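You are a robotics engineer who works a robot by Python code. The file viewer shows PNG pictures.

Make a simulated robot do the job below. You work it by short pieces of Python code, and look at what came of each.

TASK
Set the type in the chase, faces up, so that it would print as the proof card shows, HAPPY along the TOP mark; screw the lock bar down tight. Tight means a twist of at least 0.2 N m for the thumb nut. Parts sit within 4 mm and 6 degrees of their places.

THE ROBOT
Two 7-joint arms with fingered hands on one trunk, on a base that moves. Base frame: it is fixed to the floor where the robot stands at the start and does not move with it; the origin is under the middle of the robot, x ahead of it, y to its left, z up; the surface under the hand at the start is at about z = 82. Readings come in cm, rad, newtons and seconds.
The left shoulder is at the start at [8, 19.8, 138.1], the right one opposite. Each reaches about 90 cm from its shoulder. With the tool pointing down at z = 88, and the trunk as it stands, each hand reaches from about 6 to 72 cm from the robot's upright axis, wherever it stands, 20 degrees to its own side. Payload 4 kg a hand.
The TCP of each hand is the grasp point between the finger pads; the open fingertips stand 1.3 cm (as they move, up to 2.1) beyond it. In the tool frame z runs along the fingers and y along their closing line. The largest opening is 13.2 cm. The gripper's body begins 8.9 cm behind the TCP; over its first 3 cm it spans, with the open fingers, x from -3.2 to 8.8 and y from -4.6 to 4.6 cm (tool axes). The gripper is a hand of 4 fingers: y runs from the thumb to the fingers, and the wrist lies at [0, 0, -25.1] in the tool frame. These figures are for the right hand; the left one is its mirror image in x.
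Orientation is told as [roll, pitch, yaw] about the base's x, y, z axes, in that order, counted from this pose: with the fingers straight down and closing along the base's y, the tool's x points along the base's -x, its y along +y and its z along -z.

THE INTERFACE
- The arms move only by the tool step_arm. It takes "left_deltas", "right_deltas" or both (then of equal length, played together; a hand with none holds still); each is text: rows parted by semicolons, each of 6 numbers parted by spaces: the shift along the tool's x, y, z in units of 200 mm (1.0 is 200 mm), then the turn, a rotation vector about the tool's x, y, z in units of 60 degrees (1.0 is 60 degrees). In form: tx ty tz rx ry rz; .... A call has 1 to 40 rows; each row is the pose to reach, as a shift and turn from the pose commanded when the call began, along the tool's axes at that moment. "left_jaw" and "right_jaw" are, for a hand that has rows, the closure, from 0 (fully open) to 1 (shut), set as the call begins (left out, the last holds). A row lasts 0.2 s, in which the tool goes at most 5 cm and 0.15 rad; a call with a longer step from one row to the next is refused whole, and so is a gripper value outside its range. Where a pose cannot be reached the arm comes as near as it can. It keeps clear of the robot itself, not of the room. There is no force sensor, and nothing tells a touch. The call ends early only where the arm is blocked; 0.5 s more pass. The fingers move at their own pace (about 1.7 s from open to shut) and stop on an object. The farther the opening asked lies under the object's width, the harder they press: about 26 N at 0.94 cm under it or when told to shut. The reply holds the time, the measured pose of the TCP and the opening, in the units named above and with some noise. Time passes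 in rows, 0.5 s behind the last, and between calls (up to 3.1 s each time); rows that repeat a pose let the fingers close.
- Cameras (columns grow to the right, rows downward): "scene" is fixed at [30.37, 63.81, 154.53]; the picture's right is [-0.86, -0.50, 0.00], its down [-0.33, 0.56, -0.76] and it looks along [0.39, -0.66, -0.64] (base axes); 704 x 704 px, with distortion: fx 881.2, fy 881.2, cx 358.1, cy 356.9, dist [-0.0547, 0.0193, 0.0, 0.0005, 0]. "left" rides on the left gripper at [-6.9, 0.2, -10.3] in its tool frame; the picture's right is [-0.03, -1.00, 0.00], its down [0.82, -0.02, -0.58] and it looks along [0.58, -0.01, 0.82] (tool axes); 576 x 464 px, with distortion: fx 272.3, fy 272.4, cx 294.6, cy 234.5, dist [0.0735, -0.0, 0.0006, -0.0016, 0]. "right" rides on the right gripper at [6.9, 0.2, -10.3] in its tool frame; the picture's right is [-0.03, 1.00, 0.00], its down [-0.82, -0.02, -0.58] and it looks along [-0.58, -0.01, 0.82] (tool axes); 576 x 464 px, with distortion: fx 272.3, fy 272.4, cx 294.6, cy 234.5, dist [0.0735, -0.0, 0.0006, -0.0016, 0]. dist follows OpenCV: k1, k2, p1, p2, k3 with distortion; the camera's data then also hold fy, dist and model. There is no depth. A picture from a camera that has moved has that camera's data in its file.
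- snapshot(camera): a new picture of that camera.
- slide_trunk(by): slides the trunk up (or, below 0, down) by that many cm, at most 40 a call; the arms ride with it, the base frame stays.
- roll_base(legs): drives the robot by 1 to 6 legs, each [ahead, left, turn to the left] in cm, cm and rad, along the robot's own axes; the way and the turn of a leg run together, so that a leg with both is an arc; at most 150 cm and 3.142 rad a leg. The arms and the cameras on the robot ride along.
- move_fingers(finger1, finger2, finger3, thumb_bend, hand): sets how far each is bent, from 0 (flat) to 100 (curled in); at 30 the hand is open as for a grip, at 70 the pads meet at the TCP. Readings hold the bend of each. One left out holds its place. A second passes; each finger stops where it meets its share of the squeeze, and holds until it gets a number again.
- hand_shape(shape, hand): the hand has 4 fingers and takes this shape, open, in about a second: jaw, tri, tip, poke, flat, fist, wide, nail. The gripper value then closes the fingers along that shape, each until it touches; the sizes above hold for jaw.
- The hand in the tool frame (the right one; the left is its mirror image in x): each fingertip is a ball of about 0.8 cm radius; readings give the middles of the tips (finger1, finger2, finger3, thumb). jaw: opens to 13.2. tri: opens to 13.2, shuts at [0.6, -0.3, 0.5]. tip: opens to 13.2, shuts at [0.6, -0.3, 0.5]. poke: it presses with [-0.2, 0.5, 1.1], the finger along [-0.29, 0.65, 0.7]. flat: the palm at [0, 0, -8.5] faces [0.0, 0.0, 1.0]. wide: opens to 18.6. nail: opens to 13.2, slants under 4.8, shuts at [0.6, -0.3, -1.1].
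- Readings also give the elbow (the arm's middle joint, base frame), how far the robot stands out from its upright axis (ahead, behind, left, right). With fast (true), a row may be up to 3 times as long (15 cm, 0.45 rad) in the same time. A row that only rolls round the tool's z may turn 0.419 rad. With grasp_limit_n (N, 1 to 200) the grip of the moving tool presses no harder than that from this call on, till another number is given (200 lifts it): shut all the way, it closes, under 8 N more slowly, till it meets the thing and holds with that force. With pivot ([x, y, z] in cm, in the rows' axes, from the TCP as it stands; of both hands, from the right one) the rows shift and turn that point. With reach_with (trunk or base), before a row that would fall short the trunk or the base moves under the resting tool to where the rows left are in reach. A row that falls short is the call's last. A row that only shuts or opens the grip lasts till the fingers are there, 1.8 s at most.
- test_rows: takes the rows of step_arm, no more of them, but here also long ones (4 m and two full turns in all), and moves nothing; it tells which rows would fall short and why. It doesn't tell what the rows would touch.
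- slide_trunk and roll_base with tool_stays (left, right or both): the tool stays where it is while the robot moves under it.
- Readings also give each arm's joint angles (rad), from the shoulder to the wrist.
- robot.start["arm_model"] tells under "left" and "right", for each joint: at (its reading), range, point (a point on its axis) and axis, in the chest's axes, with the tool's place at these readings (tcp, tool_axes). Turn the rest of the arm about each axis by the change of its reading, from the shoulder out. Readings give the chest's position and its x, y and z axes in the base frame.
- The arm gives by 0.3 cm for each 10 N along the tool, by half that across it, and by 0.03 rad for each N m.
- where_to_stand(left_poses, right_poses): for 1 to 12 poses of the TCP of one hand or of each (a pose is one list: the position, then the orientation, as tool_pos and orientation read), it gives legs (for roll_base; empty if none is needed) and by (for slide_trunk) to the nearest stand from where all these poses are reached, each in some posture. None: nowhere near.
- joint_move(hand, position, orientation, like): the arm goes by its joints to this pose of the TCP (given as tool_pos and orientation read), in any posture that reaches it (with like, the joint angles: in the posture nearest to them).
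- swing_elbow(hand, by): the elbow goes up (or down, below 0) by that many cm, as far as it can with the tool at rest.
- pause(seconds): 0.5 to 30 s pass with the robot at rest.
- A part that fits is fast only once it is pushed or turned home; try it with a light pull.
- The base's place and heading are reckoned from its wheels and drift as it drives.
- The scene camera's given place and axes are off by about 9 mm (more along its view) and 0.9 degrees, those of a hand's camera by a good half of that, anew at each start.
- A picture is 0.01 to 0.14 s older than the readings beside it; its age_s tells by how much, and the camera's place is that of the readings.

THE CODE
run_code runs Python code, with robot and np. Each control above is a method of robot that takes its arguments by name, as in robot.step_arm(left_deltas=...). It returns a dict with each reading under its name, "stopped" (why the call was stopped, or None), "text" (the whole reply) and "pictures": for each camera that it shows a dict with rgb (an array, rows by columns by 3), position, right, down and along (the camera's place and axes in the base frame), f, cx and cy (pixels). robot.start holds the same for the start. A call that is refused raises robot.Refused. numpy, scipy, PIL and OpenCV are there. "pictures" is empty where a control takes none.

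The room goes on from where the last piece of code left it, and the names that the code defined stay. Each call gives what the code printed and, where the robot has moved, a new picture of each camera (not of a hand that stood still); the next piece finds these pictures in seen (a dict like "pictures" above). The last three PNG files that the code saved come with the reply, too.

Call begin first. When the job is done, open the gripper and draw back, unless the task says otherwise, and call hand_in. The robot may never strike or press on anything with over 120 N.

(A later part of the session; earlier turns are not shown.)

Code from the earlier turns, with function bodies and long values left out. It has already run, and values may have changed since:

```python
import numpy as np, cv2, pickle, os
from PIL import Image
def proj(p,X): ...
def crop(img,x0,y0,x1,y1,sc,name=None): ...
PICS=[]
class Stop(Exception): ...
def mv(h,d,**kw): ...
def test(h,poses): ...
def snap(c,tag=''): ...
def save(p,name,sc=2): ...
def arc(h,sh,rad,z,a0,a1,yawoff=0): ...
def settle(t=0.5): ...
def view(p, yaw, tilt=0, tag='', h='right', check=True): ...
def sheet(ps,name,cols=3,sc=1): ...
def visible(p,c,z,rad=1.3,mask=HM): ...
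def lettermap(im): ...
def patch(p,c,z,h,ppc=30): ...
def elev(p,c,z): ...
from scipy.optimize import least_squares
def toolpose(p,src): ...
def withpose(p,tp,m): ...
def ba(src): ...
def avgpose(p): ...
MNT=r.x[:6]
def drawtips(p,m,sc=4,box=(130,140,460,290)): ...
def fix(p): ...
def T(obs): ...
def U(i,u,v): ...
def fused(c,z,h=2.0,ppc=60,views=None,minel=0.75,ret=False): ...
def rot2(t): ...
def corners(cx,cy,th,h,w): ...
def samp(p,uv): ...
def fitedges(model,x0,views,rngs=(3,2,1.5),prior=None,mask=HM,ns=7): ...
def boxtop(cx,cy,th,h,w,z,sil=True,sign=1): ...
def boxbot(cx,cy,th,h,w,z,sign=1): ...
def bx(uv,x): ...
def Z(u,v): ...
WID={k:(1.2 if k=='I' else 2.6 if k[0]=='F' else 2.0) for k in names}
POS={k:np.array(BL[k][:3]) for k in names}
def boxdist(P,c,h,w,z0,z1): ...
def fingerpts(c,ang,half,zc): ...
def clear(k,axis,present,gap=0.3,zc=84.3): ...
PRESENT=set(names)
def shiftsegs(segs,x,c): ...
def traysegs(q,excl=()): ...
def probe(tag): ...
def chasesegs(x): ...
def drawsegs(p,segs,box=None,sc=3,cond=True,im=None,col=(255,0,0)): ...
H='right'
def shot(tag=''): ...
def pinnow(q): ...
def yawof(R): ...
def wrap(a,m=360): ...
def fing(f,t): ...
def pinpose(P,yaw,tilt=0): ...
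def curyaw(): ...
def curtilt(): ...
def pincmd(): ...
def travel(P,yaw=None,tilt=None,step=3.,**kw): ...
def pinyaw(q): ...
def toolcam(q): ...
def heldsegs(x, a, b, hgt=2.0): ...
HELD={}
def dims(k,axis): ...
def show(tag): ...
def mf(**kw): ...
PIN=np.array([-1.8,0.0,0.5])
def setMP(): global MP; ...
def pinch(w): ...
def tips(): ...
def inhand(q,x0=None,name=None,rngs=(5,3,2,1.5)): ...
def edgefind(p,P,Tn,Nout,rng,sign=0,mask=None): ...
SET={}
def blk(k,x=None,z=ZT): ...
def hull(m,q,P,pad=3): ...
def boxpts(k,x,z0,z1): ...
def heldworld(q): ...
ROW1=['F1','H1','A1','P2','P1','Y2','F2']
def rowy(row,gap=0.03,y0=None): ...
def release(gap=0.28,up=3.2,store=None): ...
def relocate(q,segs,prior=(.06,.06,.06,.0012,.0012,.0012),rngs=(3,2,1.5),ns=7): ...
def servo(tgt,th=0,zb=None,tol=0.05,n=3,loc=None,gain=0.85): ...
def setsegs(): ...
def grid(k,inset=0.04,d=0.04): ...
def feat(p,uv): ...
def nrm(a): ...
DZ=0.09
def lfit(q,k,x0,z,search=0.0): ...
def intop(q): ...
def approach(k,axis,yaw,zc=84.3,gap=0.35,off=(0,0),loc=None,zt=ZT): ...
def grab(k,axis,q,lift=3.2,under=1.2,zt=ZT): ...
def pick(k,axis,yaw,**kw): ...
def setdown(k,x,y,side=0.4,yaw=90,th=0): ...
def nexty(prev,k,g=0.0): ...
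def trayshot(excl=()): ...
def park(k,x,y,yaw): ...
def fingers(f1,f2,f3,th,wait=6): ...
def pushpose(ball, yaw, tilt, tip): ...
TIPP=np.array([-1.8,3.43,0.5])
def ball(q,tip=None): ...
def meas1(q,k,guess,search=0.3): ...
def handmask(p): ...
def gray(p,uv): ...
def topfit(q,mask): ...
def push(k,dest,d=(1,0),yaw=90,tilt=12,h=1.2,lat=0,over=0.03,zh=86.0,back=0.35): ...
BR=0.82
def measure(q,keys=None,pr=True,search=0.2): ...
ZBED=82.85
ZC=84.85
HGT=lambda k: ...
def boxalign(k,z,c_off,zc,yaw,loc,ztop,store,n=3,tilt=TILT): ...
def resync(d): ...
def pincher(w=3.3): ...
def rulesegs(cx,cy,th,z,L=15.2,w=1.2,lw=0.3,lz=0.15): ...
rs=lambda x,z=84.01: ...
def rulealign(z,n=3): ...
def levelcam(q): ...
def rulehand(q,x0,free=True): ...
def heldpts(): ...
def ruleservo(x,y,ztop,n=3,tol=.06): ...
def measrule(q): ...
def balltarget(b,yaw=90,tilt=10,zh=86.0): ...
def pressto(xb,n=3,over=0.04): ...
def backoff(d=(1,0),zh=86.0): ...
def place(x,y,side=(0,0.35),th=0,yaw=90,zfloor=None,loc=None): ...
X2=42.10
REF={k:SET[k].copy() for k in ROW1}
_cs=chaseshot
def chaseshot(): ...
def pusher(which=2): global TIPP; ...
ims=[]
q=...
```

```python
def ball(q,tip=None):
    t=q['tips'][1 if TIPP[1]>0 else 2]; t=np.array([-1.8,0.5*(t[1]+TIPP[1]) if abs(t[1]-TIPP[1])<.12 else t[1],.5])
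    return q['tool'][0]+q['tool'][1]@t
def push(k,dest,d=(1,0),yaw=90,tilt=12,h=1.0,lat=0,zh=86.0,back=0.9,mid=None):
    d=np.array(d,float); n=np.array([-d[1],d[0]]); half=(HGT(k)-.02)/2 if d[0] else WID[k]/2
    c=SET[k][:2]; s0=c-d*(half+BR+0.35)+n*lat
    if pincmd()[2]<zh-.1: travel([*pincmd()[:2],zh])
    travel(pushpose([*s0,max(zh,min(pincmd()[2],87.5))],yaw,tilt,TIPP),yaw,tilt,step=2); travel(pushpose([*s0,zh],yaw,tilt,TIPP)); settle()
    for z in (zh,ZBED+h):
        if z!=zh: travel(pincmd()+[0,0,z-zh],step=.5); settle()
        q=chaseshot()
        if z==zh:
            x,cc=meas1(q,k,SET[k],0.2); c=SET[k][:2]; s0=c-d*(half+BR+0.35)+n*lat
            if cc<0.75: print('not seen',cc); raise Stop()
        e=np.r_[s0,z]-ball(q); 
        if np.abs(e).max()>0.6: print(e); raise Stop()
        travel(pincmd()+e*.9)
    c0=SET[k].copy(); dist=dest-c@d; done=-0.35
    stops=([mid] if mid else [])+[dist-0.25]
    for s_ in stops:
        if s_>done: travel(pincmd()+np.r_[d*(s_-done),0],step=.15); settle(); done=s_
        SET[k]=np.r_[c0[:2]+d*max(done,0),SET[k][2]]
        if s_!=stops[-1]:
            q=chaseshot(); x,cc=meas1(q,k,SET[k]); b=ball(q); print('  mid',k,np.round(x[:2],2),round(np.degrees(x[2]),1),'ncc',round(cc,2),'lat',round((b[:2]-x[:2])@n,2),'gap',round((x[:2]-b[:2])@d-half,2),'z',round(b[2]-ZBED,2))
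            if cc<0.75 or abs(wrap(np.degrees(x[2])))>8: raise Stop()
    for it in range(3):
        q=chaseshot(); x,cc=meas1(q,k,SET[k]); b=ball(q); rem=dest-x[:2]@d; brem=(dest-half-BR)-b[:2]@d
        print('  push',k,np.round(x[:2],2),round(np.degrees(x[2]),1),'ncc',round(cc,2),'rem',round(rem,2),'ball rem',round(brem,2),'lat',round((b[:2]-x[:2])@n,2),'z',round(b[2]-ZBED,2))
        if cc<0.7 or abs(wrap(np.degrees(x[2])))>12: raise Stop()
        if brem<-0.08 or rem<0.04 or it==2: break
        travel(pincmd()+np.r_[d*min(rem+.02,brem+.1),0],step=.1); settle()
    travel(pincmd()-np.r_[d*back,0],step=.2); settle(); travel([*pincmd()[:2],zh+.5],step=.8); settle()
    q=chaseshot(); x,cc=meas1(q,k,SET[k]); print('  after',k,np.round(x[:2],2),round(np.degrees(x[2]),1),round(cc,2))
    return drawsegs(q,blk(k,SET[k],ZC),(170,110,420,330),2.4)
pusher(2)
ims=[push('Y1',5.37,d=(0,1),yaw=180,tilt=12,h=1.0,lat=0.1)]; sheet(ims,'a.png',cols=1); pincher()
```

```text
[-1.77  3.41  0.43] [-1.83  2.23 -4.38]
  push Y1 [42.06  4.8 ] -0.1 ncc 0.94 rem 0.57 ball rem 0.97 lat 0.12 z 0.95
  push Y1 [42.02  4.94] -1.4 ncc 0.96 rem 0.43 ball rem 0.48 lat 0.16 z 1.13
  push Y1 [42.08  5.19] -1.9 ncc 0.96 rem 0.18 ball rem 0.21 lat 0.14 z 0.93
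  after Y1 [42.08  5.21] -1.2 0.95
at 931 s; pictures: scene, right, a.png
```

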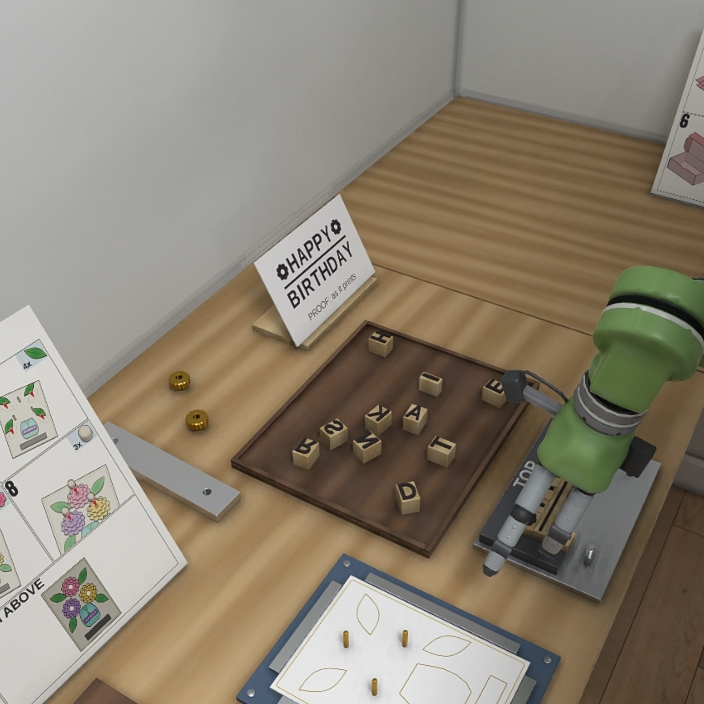

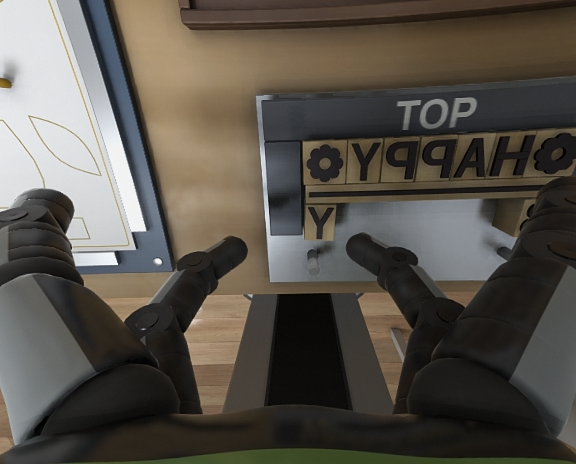

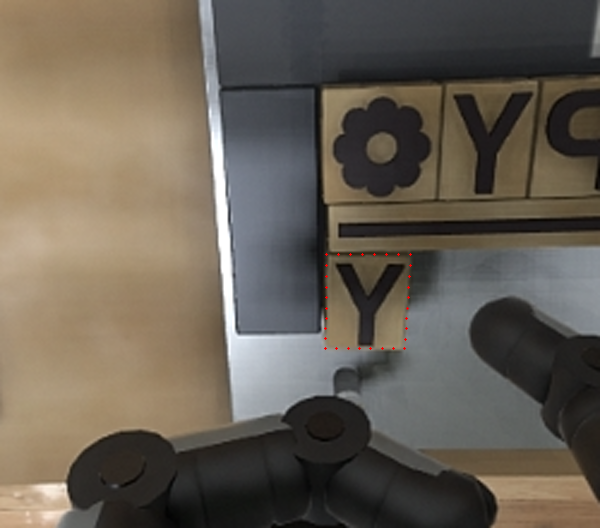

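```python
for p in PICS[-6:]:
    q=fix(p); print(p['id'],np.round(pinnow(q),2),np.round(p['cmd'][0]+p['cmd'][1]@PIN,2),p['tips'][1:3].round(2).tolist())
sheet([drawtips(p,MNT,2.5,(200,180,440,380)) for p in PICS[-6:]],'a.png',cols=3)
```

```text
382 [41.92  6.03 85.89] [41.92  6.08 86.  ] [[-1.77, 3.41, 0.43], [-1.83, 2.23, -4.38]]
383 [42.01  6.34 83.88] [41.95  6.19 83.91] [[-1.77, 3.41, 0.43], [-1.83, 2.23, -4.38]]
384 [41.93  6.61 83.8 ] [41.9   6.64 83.83] [[-1.78, 3.99, 0.5], [-1.83, 2.23, -4.38]]
385 [41.91  7.3  84.01] [41.9   7.23 83.83] [[-1.8, 4.3, 0.6], [-1.83, 2.23, -4.38]]
386 [41.88  7.78 83.76] [41.9   7.68 83.83] [[-1.78, 4.36, 0.5], [-1.83, 2.23, -4.38]]
387 [42.04  6.84 86.49] [41.9   6.78 86.5 ] [[-1.81, 4.45, 0.38], [-1.83, 2.23, -4.38]]
at 931 s; pictures: a.png
```

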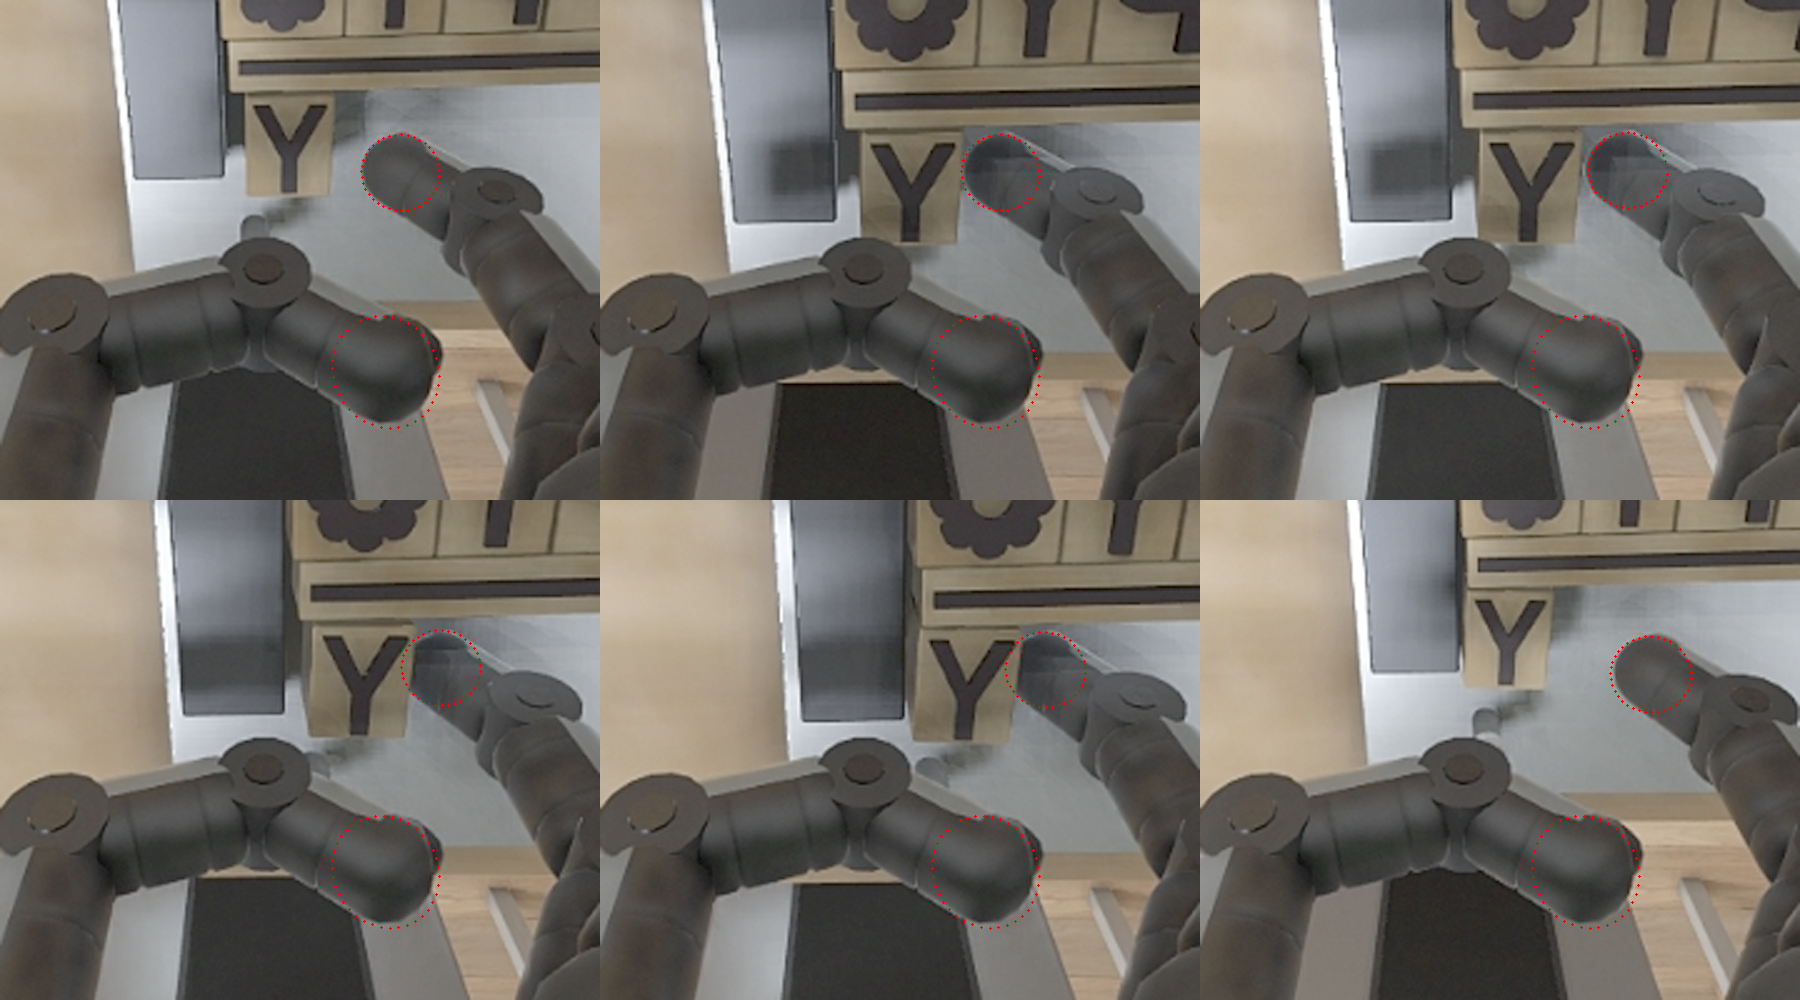

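```python
pusher(2)
ims=[push('Y1',5.37,d=(0,1),yaw=180,tilt=12,h=1.22,lat=0.1)]; print([p['tips'][1].round(2).tolist() for p in PICS[-5:]]); pincher()
ims+=pick('I','h',np.degrees(POS['I'][2])+90); sheet(ims,'a.png',cols=2)
```

```text
[-1.79  3.51  0.46] [-1.89  2.26 -4.41]
  push Y1 [42.07  5.2 ] -2.0 ncc 0.93 rem 0.17 ball rem 0.36 lat 0.17 z 1.1
  push Y1 [42.08  5.24] -1.7 ncc 0.95 rem 0.13 ball rem 0.15 lat 0.15 z 1.2
  push Y1 [42.09  5.31] -0.4 ncc 0.94 rem 0.06 ball rem 0.0 lat 0.17 z 1.13
  after Y1 [42.11  5.31] 0.2 0.95
[[-1.79, 3.51, 0.46], [-1.79, 3.51, 0.46], [-1.79, 3.51, 0.46], [-1.79, 3.51, 0.46], [-1.79, 3.51, 0.46]]
  gap 3.23 mid -0.04 z 0.56 0.47 | spread [10.28 -1.31] [-10.32  -1.28]
 z 86.1 e [-0.05 -0.15 -0.  ] yaw 0.2 blk moved [ 0.02 -0.  ] 0.23 153 0.92
 z 86.1 e [-0.01 -0.04  0.05] yaw 0.0 blk moved [ 0.02 -0.01] 0.2 133 0.91
 z 84.3 e [0.05 0.01 0.07] yaw -0.3 blk moved [ 0.03 -0.  ] 0.25 124 0.88
 closed gap 2.21 mid 0.02 z 0.62 0.58 | spread [10.28 -1.31] [-10.4   -1.41]
 in hand [ 0.02 -0.    0.54] deg [0.5 1.4 0.3] 0.17 69
 letter (array([ 0.06, -0.02,  0.07]), np.float32(0.89))
 lifted gap 2.21 mid 0.02 z 0.62 0.58 | spread [10.28 -1.31] [-10.4   -1.41] (array([ 0.06, -0.02,  0.36]), np.float32(0.88))
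at 968 s; pictures: scene, right, a.png
```

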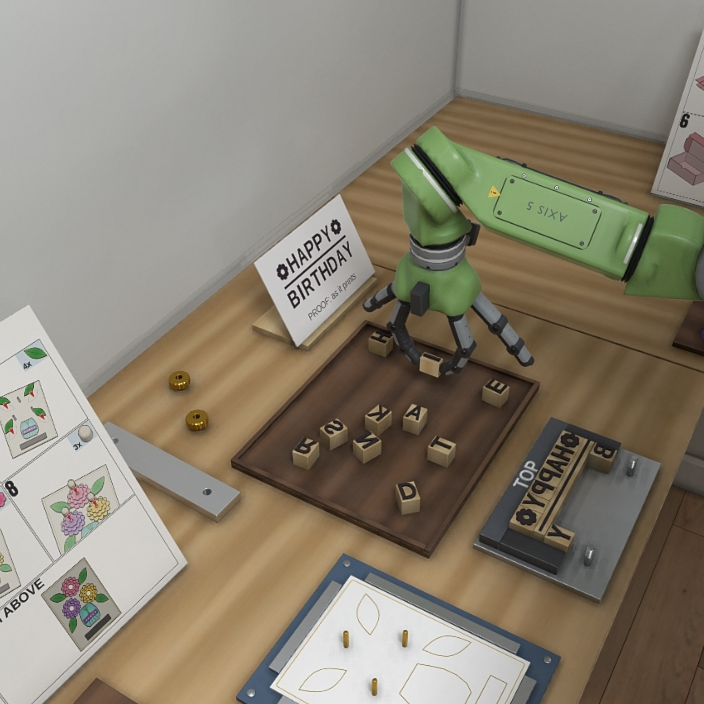

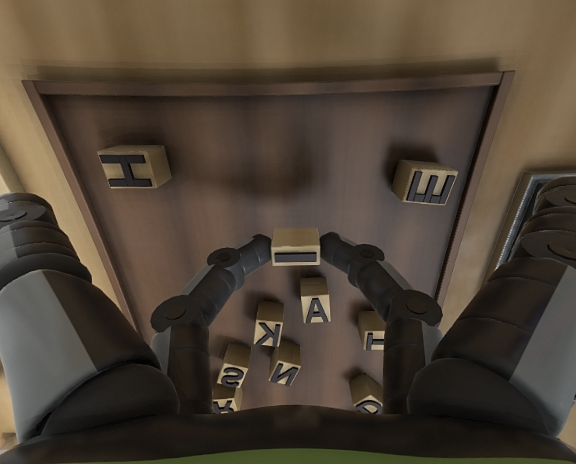

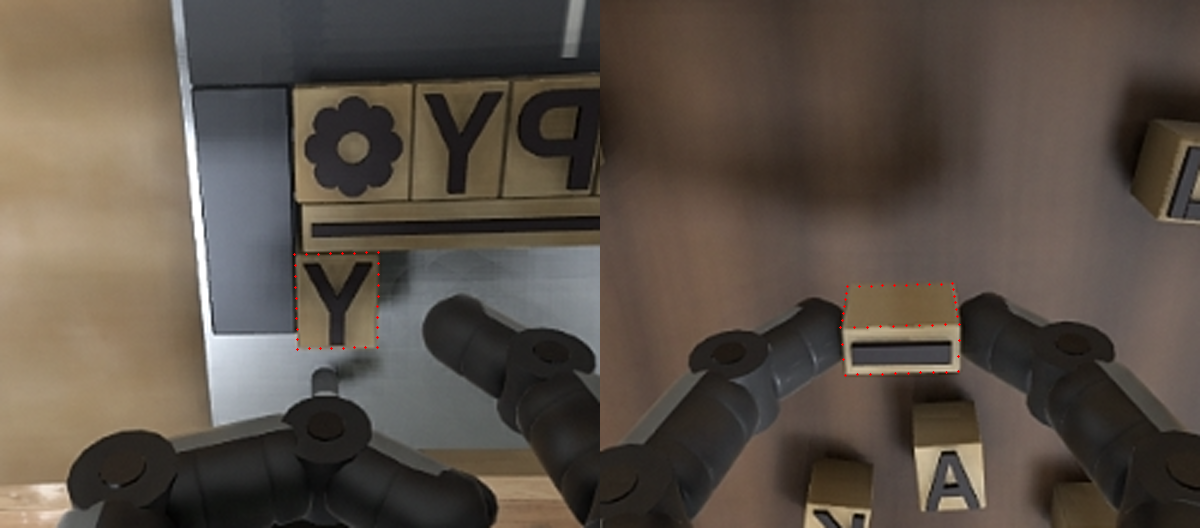

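```python
park('I',64.3,-9.5,90)
ims=pick('I','h',np.degrees(POS['I'][2])+90,off=(0,0.36))
XS=39.3
yI=nexty('B','I',0.07); print(yI)
q=place(XS,yI,side=(0,.25),yaw=90); ims.append(cv2.resize(HELD['im'],None,fx=.8,fy=.8))
release(gap=0.25); q=chaseshot(); measure(q,['B','I']); ims.append(drawsegs(q,setsegs(),(170,110,420,330),2.4)); sheet(ims,'a.png',cols=3)
```

```text
servo e [-0.11 -0.05  0.11] yaw -0.1 vis-cmd [ 0.09 -0.01 -0.11] 0.23 99 held [ 0.06 -0.02  0.11] 0.89
 down [64.386 -9.461 82.856]
 open gap 3.30 mid 0.06 z 0.60 0.44 | spread [10.28 -1.31] [-9.89 -0.93]
 parked I [64.387 -9.498] 0.3056020783573403 0.92731845
  gap 3.30 mid 0.06 z 0.60 0.44 | spread [10.28 -1.31] [-10.32  -1.3 ]
 z 86.1 e [-0.16 -0.01  0.18] yaw -0.5 blk moved [-0.03  0.01] 0.23 153 0.9
 z 86.1 e [-0.03 -0.03  0.02] yaw -0.3 blk moved [-0.01  0.  ] 0.21 154 0.93
 z 84.3 e [ 0.07  0.01 -0.05] yaw -0.3 blk moved [0.03 0.01] 0.23 118 0.9
 closed gap 2.28 mid -0.02 z 0.60 0.59 | spread [10.28 -1.31] [-10.43  -1.4 ]
 in hand [-0.36  0.05  0.44] deg [-0.5  1.6 -0.1] 0.17 69
 letter (array([-0.32,  0.01,  1.07]), np.float32(0.9))
 lifted gap 2.28 mid -0.02 z 0.60 0.59 | spread [10.28 -1.31] [-10.43  -1.4 ] (array([-0.34,  0.02,  1.63]), np.float32(0.9))
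-6.429378206414432
  servo e [-0.01  0.18  0.18] yaw -0.9 vis-cmd [ 0.04  0.13 -0.18] 0.18 81 held [-0.3   0.03  0.93] 0.92
  servo e [ 0.06  0.17 -0.06] yaw -0.1 vis-cmd [-0.02 -0.01 -0.09] 0.19 81 held [-0.3   0.03  0.98] 0.92
  servo e [-0.07  0.12 -0.08] yaw -0.1 vis-cmd [ 0.1   0.04 -0.07] 0.18 68 held [-0.31  0.03  1.08] 0.92
  servo e [ 0.01 -0.12 -0.08] yaw -0.1 vis-cmd [0.09 0.13 0.01] 0.19 67 held [-0.31  0.03  1.01] 0.92
  servo e [0.07 0.   0.12] yaw -0.2 vis-cmd [ 0.03  0.11 -0.12] 0.19 56 held [-0.31  0.03  1.11] 0.92
  servo e [ 0.04 -0.    0.12] yaw -0.1 vis-cmd [ 0.    0.11 -0.23] 0.2 56 held [-0.31  0.03  1.07] 0.92
 down [39.31 -6.49 82.97] 0.2 [-0.31  0.03  1.1 ] 0.92
 open gap 3.33 mid -0.05 z 0.55 0.57 | spread [10.28 -1.31] [-10.3   -1.31]
   B [42.02 -8.09] 1.0 d [0.01 0.01] ncc 0.95
   I [39.3 -6.4] -0.7 d [-0.01  0.1 ] ncc 0.96
at 999 s; pictures: scene, right, a.png
```

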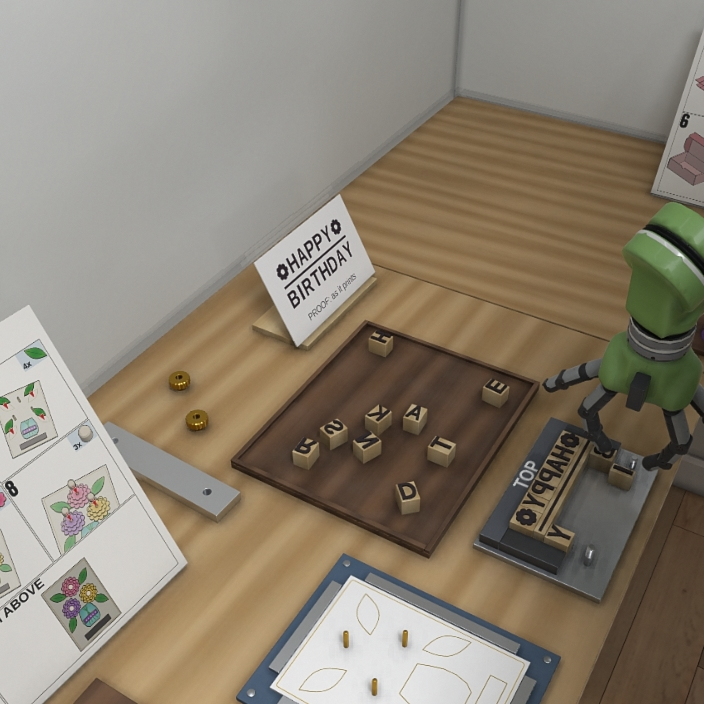

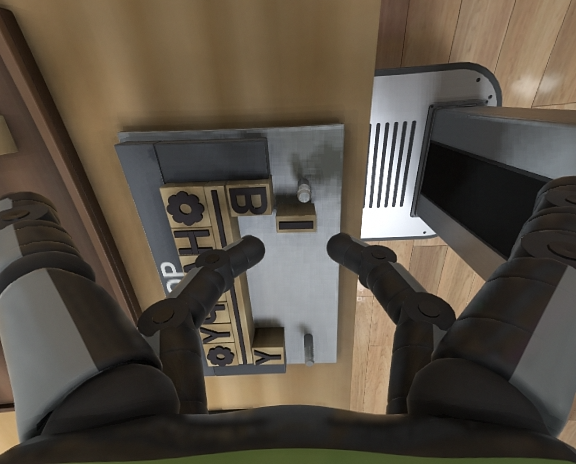

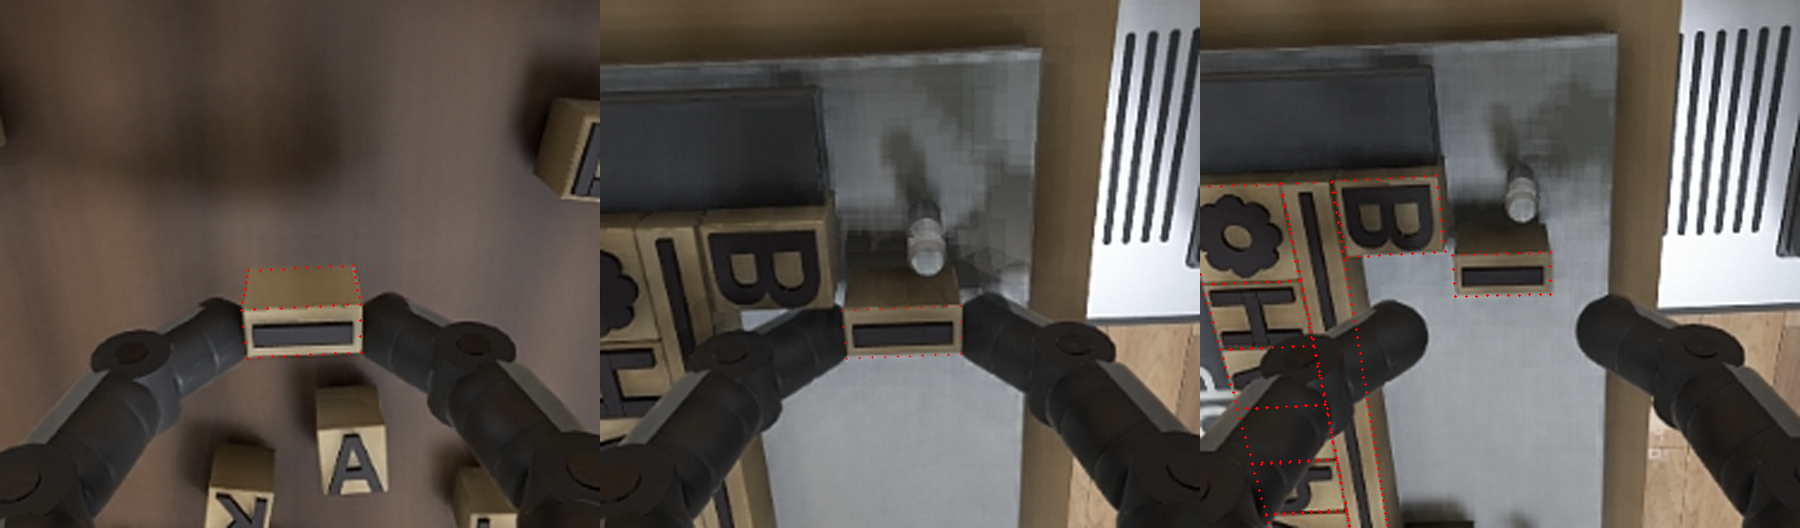

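```python
pusher(2)
ims=[push('I',X2,tilt=10,h=1.2,lat=0.1,mid=0.7)]; print([p['tips'][1].round(2).tolist() for p in PICS[-5:]]); sheet(ims,'a.png',cols=1)
```

```text
[-1.83  3.32  0.54] [-1.8   2.15 -4.45]
  mid I [39.87 -6.28] -2.0 ncc 0.93 lat 0.07 gap 0.73 z 1.23
  push I [41.8  -6.35] -2.9 ncc 0.94 rem 0.3 ball rem 0.22 lat 0.1 z 1.22
  push I [42.11 -6.38] -2.5 ncc 0.93 rem -0.01 ball rem -0.12 lat 0.14 z 1.27
  after I [42.07 -6.4 ] -3.3 0.96
[[-1.83, 3.32, 0.54], [-1.83, 3.32, 0.54], [-1.83, 3.32, 0.54], [-1.83, 3.32, 0.54], [-1.83, 3.32, 0.54]]
at 1024 s; pictures: scene, right, a.png
```

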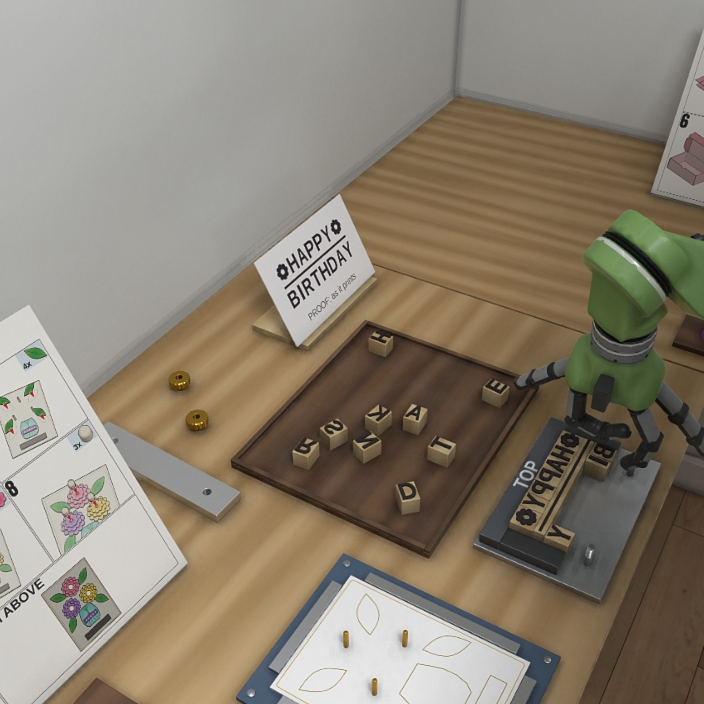

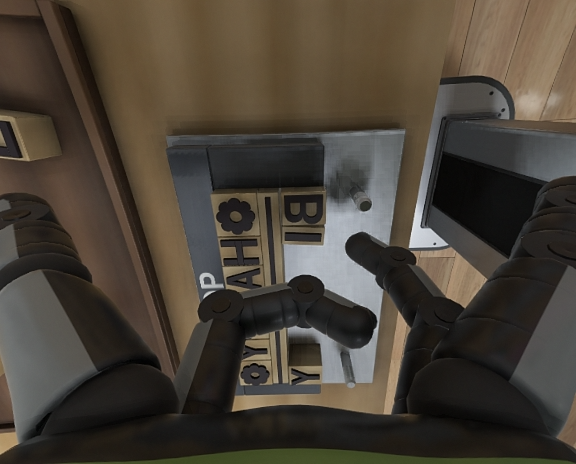

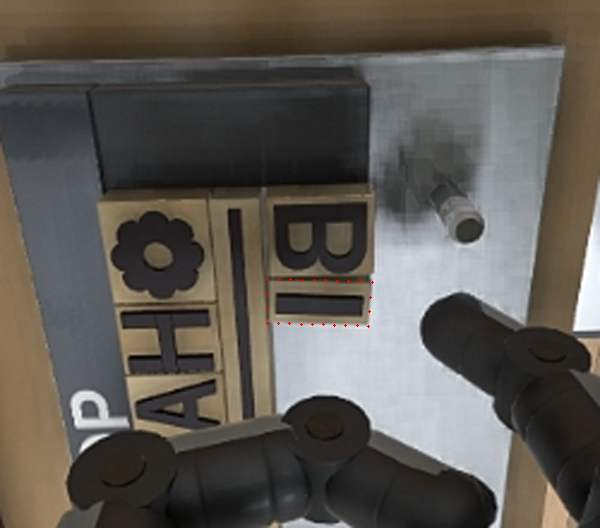

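```python
pincher(); travel([55,3,89],0)
ims=pick('R','w',np.degrees(POS['R'][2])-180); print(HELD['up'])
travel([*pincmd()[:2],88.5]); travel([60,3,89],0)
q=place(X2-.03,-1.85,side=(-.35,0),yaw=180); ims.append(cv2.resize(HELD['im'],None,fx=.8,fy=.8))
release(); q=chaseshot(); measure(q,['B','I','R','Y1']); sheet(ims,'a.png',cols=2)
```

```text
gap 3.00 mid -0.02 z 0.52 0.63 | spread [10.28 -1.31] [-10.43  -1.32]
 z 86.1 e [ 0.08 -0.01 -0.05] yaw -1.1 blk moved [ 0.03 -0.  ] 0.17 72 0.9
 z 86.1 e [-0.02  0.02  0.05] yaw -0.3 blk moved [ 0.01 -0.02] 0.2 72 0.89
 z 84.3 e [-0.02  0.01  0.02] yaw -0.2 blk moved [ 0.02 -0.02] 0.2 72 0.87
 closed gap 1.63 mid 0.09 z 0.63 0.66 | spread [10.28 -1.31] [-10.34  -1.42]
 in hand [0.04 0.11 0.49] deg [-1.3 -0.1  0.2] 0.19 67
 letter (array([ 0.09,  0.12, -0.38]), np.float32(0.88))
 lifted gap 1.63 mid 0.09 z 0.63 0.66 | spread [10.28 -1.31] [-10.34  -1.42] (array([ 0.09,  0.12, -0.38]), np.float32(0.89))
179.76828244438337
  servo e [ 0.22  0.13 -0.04] yaw -0.1 vis-cmd [-0.12 -0.01  0.04] 0.2 83 held [0.09 0.12 0.19] 0.94
  servo e [0.   0.05 0.09] yaw -0.1 vis-cmd [-0.09 -0.04 -0.06] 0.19 82 held [0.09 0.12 0.26] 0.94
  servo e [-0.15  0.03  0.03] yaw -0.2 vis-cmd [ 0.04 -0.02  0.01] 0.18 78 held [0.08 0.12 0.41] 0.93
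  servo e [ 0.11 -0.02  0.05] yaw -0.3 vis-cmd [-0.03  0.   -0.04] 0.18 77 held [0.08 0.12 0.46] 0.93
  servo e [ 0.06 -0.03 -0.03] yaw -0.3 vis-cmd [-0.07  0.03  0.  ] 0.16 75 held [0.08 0.12 0.47] 0.93
  servo e [ 0.02  0.02 -0.03] yaw -0.3 vis-cmd [-0.08  0.01  0.02] 0.22 78 held [0.08 0.12 0.47] 0.93
 down [42.07 -1.76 82.8 ] 0.4 [0.14 0.12 0.57] 0.94
 open gap 2.55 mid -0.05 z 0.51 0.53 | spread [10.28 -1.31] [-10.38  -1.34]
   B [42.03 -8.1 ] 0.4 d [ 0.01 -0.01] ncc 0.96
   I [42.09 -6.41] -1.5 d [ 0.02 -0.01] ncc 0.97
   R [42.13 -1.76] 0.9 d [0.06 0.  ] ncc 0.94
   Y1 [42.08  5.33] 0.4 d [-0.02  0.01] ncc 0.95
at 1064 s; pictures: scene, right, a.png
```

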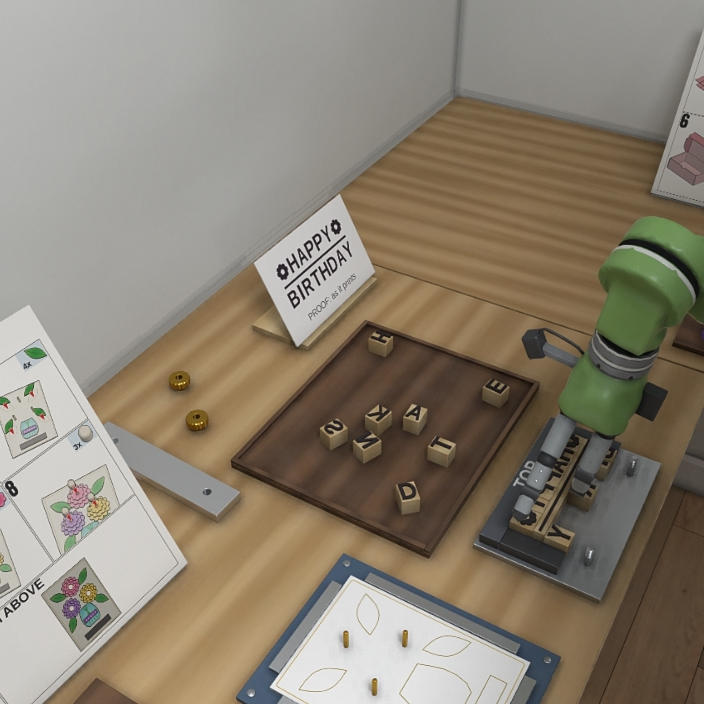

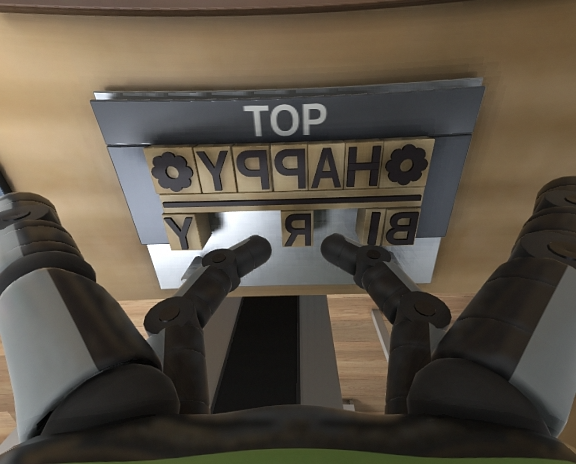

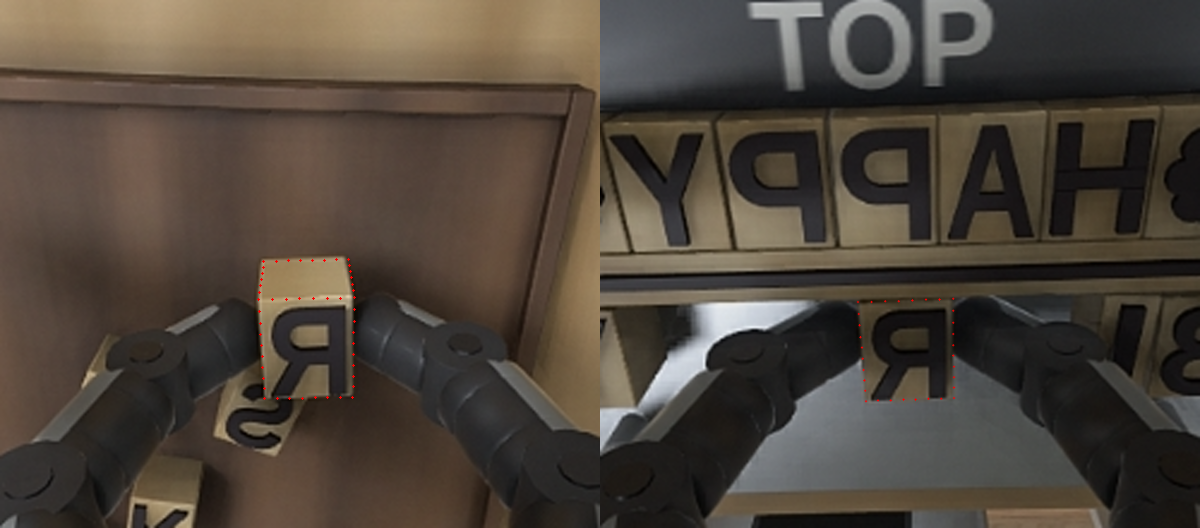

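```python
pusher(3)
ims=[push('R',4.87,d=(0,-1),yaw=180,tilt=12,h=1.2,lat=-0.13,mid=1.4)]; print([p['tips'][2].round(2).tolist() for p in PICS[-5:]])
pincher(); travel([41.5,-3,88.5],180,12); settle(); q=chaseshot(); measure(q,['B','I','R','Y1']); ims.append(drawsegs(q,setsegs(),(170,110,420,330),2.4)); sheet(ims,'a.png',cols=2)
```

```text
[-1.79 -2.23 -4.4 ] [-1.76 -3.44  0.5 ]
  mid R [42.02 -3.19] 1.5 ncc 0.86 lat -0.02 gap 0.81 z 1.23
  push R [42.04 -4.57] -0.1 ncc 0.88 rem 0.3 ball rem 0.3 lat 0.08 z 1.2
  push R [42.04 -4.85] -1.3 ncc 0.87 rem 0.02 ball rem -0.03 lat 0.0 z 1.28
  after R [42.09 -4.85] 0.1 0.95
[[-1.76, -3.44, 0.5], [-1.76, -3.44, 0.5], [-1.76, -3.44, 0.5], [-1.83, -3.37, 0.67], [-1.83, -3.37, 0.67]]
   B [42.   -8.09] 0.3 d [-0.02  0.01] ncc 0.98
   I [42.06 -6.47] 0.8 d [-0.03 -0.05] ncc 0.97
   R [42.1  -4.87] -0.1 d [ 0.01 -0.02] ncc 0.97
   Y1 [42.09  5.34] 0.2 d [0.   0.02] ncc 0.95
at 1096 s; pictures: scene, right, a.png
```

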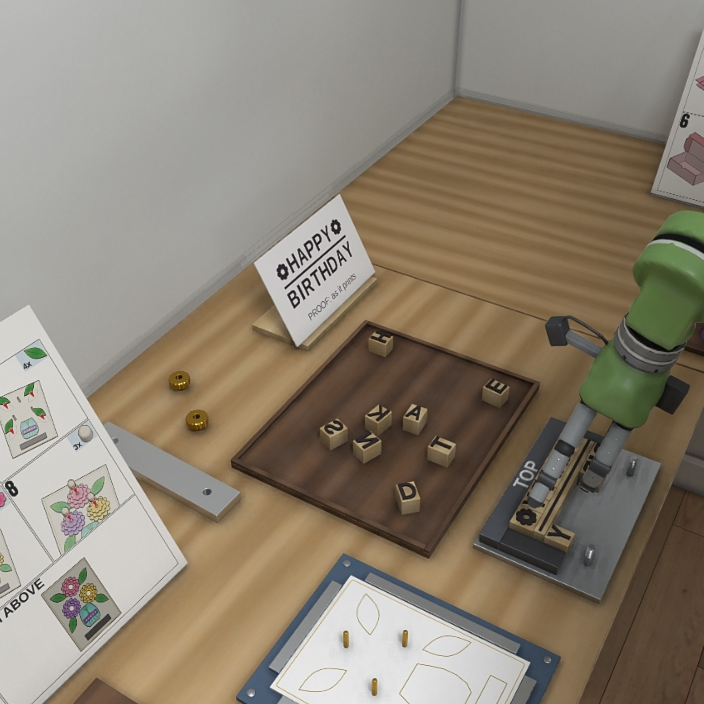

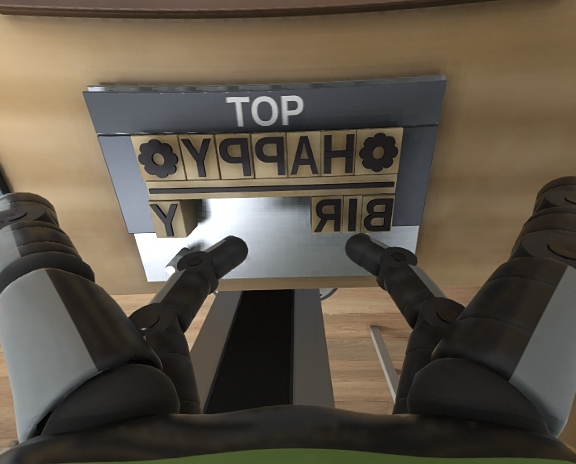

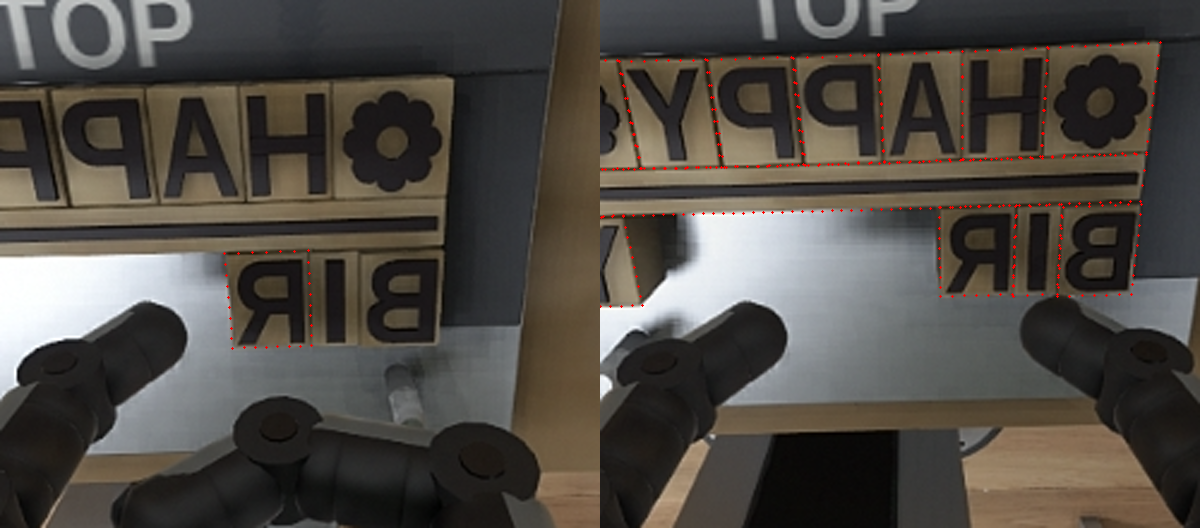

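```python
import inspect
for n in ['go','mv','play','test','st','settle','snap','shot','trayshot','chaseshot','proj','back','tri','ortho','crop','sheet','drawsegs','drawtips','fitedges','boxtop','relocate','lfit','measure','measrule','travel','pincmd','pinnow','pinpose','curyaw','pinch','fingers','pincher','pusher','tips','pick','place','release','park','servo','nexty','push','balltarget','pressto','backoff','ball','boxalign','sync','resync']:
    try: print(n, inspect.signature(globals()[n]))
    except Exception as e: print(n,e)
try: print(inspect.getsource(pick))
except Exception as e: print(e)
print(POS); print(PRESENT); print(SET); print(WID)
q=chaseshot()
print(q.keys())
```

```text
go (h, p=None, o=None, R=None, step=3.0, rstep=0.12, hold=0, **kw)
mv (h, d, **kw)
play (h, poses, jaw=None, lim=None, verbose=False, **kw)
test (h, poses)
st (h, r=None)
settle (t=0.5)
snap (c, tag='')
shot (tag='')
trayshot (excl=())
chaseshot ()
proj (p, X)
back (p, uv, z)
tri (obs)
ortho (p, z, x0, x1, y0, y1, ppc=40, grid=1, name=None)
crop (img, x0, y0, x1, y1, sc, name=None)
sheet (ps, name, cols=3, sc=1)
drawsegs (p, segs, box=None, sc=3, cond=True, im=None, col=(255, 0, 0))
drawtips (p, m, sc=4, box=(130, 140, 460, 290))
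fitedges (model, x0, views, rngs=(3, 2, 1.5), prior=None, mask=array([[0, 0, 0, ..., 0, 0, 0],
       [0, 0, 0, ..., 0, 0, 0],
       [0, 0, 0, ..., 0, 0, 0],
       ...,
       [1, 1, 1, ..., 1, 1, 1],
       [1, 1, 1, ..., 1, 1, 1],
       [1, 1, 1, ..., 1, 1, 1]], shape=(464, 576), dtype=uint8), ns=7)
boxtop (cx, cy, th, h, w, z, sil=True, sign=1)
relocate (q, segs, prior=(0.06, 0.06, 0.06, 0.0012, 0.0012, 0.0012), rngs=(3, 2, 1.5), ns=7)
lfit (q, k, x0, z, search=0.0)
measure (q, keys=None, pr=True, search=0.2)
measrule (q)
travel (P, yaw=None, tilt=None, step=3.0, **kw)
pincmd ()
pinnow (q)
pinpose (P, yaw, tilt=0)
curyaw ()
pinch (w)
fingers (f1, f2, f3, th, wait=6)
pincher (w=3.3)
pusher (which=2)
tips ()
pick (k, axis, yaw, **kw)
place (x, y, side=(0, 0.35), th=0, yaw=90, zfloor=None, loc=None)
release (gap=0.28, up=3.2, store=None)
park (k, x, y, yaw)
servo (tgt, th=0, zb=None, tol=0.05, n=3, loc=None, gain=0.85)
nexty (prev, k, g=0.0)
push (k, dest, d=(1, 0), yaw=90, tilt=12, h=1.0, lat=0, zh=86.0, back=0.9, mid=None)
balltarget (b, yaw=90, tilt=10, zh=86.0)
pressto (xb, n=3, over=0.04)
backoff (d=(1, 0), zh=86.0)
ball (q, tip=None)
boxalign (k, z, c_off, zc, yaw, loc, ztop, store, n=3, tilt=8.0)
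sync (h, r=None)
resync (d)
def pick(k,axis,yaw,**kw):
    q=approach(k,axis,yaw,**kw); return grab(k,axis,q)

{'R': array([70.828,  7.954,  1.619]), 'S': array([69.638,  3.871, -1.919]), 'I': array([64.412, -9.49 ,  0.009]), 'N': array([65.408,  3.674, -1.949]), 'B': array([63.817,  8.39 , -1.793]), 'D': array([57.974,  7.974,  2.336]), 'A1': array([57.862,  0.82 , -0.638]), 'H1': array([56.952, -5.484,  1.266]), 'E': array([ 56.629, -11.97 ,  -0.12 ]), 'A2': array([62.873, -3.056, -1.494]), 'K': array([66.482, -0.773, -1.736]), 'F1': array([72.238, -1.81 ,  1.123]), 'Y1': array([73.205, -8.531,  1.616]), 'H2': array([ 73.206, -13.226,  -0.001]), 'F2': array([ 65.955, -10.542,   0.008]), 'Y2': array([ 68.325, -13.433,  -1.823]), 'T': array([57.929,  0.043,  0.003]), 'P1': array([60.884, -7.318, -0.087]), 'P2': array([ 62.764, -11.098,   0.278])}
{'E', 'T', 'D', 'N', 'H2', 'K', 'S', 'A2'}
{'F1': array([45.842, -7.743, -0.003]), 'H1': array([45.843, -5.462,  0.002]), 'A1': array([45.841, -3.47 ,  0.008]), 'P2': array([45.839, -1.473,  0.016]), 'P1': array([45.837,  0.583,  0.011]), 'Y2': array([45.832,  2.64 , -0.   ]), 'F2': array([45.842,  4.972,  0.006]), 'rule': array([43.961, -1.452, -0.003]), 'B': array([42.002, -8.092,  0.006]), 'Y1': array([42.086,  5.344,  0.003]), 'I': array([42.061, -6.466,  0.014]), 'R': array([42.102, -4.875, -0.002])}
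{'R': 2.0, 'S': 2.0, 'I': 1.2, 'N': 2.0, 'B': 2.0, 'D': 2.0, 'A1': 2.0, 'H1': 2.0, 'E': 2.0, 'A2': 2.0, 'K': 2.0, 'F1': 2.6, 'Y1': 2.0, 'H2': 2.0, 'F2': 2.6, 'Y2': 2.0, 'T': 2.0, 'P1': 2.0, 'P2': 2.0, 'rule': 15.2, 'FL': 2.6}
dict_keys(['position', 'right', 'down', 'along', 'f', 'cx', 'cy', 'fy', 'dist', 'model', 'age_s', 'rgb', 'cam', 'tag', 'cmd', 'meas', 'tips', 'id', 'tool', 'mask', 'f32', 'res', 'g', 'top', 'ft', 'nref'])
at 1096 s; pictures: none, as the robot has not moved
```

```python
q=chaseshot(); measure(q)
s=snap('scene')
Image.fromarray(s['rgb']).save('scene.png'); Image.fromarray(crop(q['rgb'],0,0,576,464,2)).save('hand.png')
```

```text
   F1 [45.84 -7.75] 0.2 d [-0. -0.] ncc 0.98
   H1 [45.84 -5.46] 0.3 d [0. 0.] ncc 0.99
   A1 [45.84 -3.47] 0.3 d [-0. -0.] ncc 0.98
   P2 [45.84 -1.47] 1.0 d [0. 0.] ncc 0.98
   P1 [45.84  0.59] 0.6 d [-0.  0.] ncc 0.98
   Y2 [45.84  2.64] -0.0 d [0. 0.] ncc 0.97
   F2 [45.84  4.97] 0.2 d [ 0.   -0.01] ncc 0.96
   B [42.   -8.09] 0.3 d [-0.  0.] ncc 0.98
   Y1 [42.08  5.34] 0.3 d [-0. -0.] ncc 0.95
   I [42.06 -6.46] 0.8 d [0. 0.] ncc 0.98
   R [42.1  -4.87] -0.1 d [0. 0.] ncc 0.97
at 1096 s; pictures: scene.png, hand.png
```

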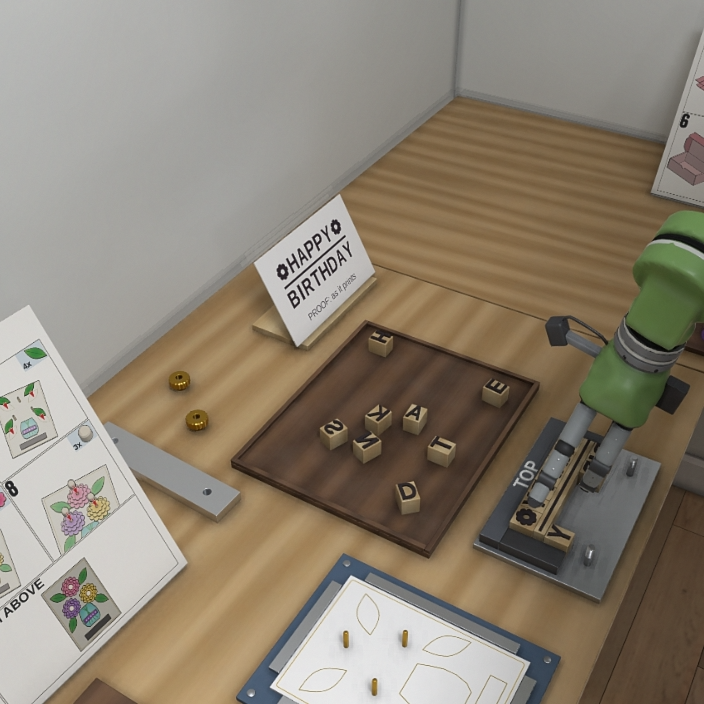

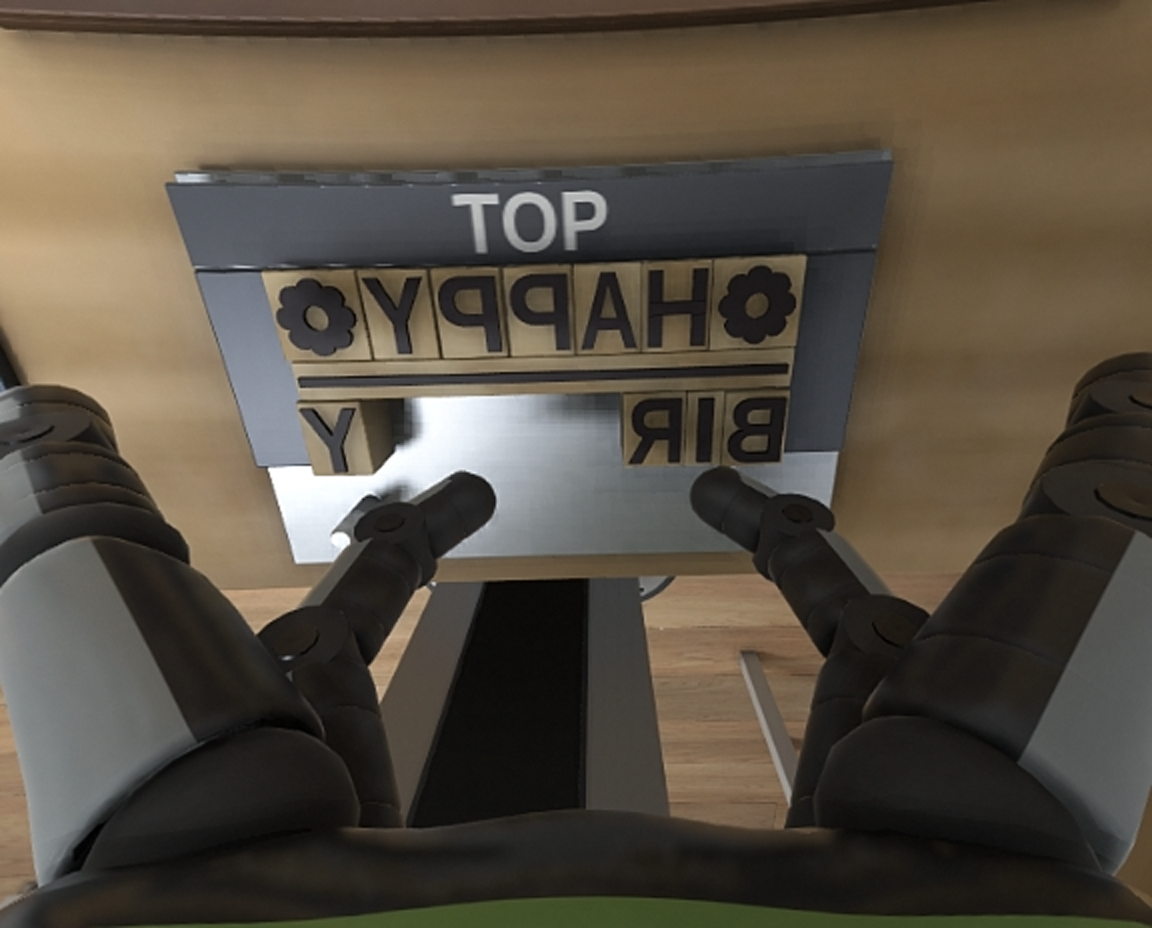

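```python
ims=pick('T','w',180)
sheet(ims,'a.png',cols=1)
```

```text
gap 3.01 mid 0.01 z 0.62 0.55 | spread [10.28 -1.31] [-10.07  -1.09]
 z 86.1 e [-0.03 -0.01  0.06] yaw 0.2 blk moved [-0.02 -0.01] 0.19 137 0.97
 z 84.3 e [-0.02 -0.09  0.13] yaw 0.2 blk moved [-0.01 -0.01] 0.23 131 0.97
 z 84.3 e [-0.04 -0.08  0.06] yaw 0.3 blk moved [-0.02 -0.01] 0.22 131 0.97
 closed gap 1.54 mid -0.01 z 0.57 0.63 | spread [10.28 -1.31] [-10.4   -1.45]
 in hand [0.05 0.01 0.5 ] deg [ 0.9  0.4 -0.1] 0.24 66
 letter (array([0.07, 0.02, 0.21]), np.float32(0.97))
 lifted gap 1.54 mid -0.01 z 0.57 0.63 | spread [10.28 -1.31] [-10.4   -1.45] (array([0.08, 0.03, 0.38]), np.float32(0.97))
at 1106 s; pictures: scene, right, a.png
```

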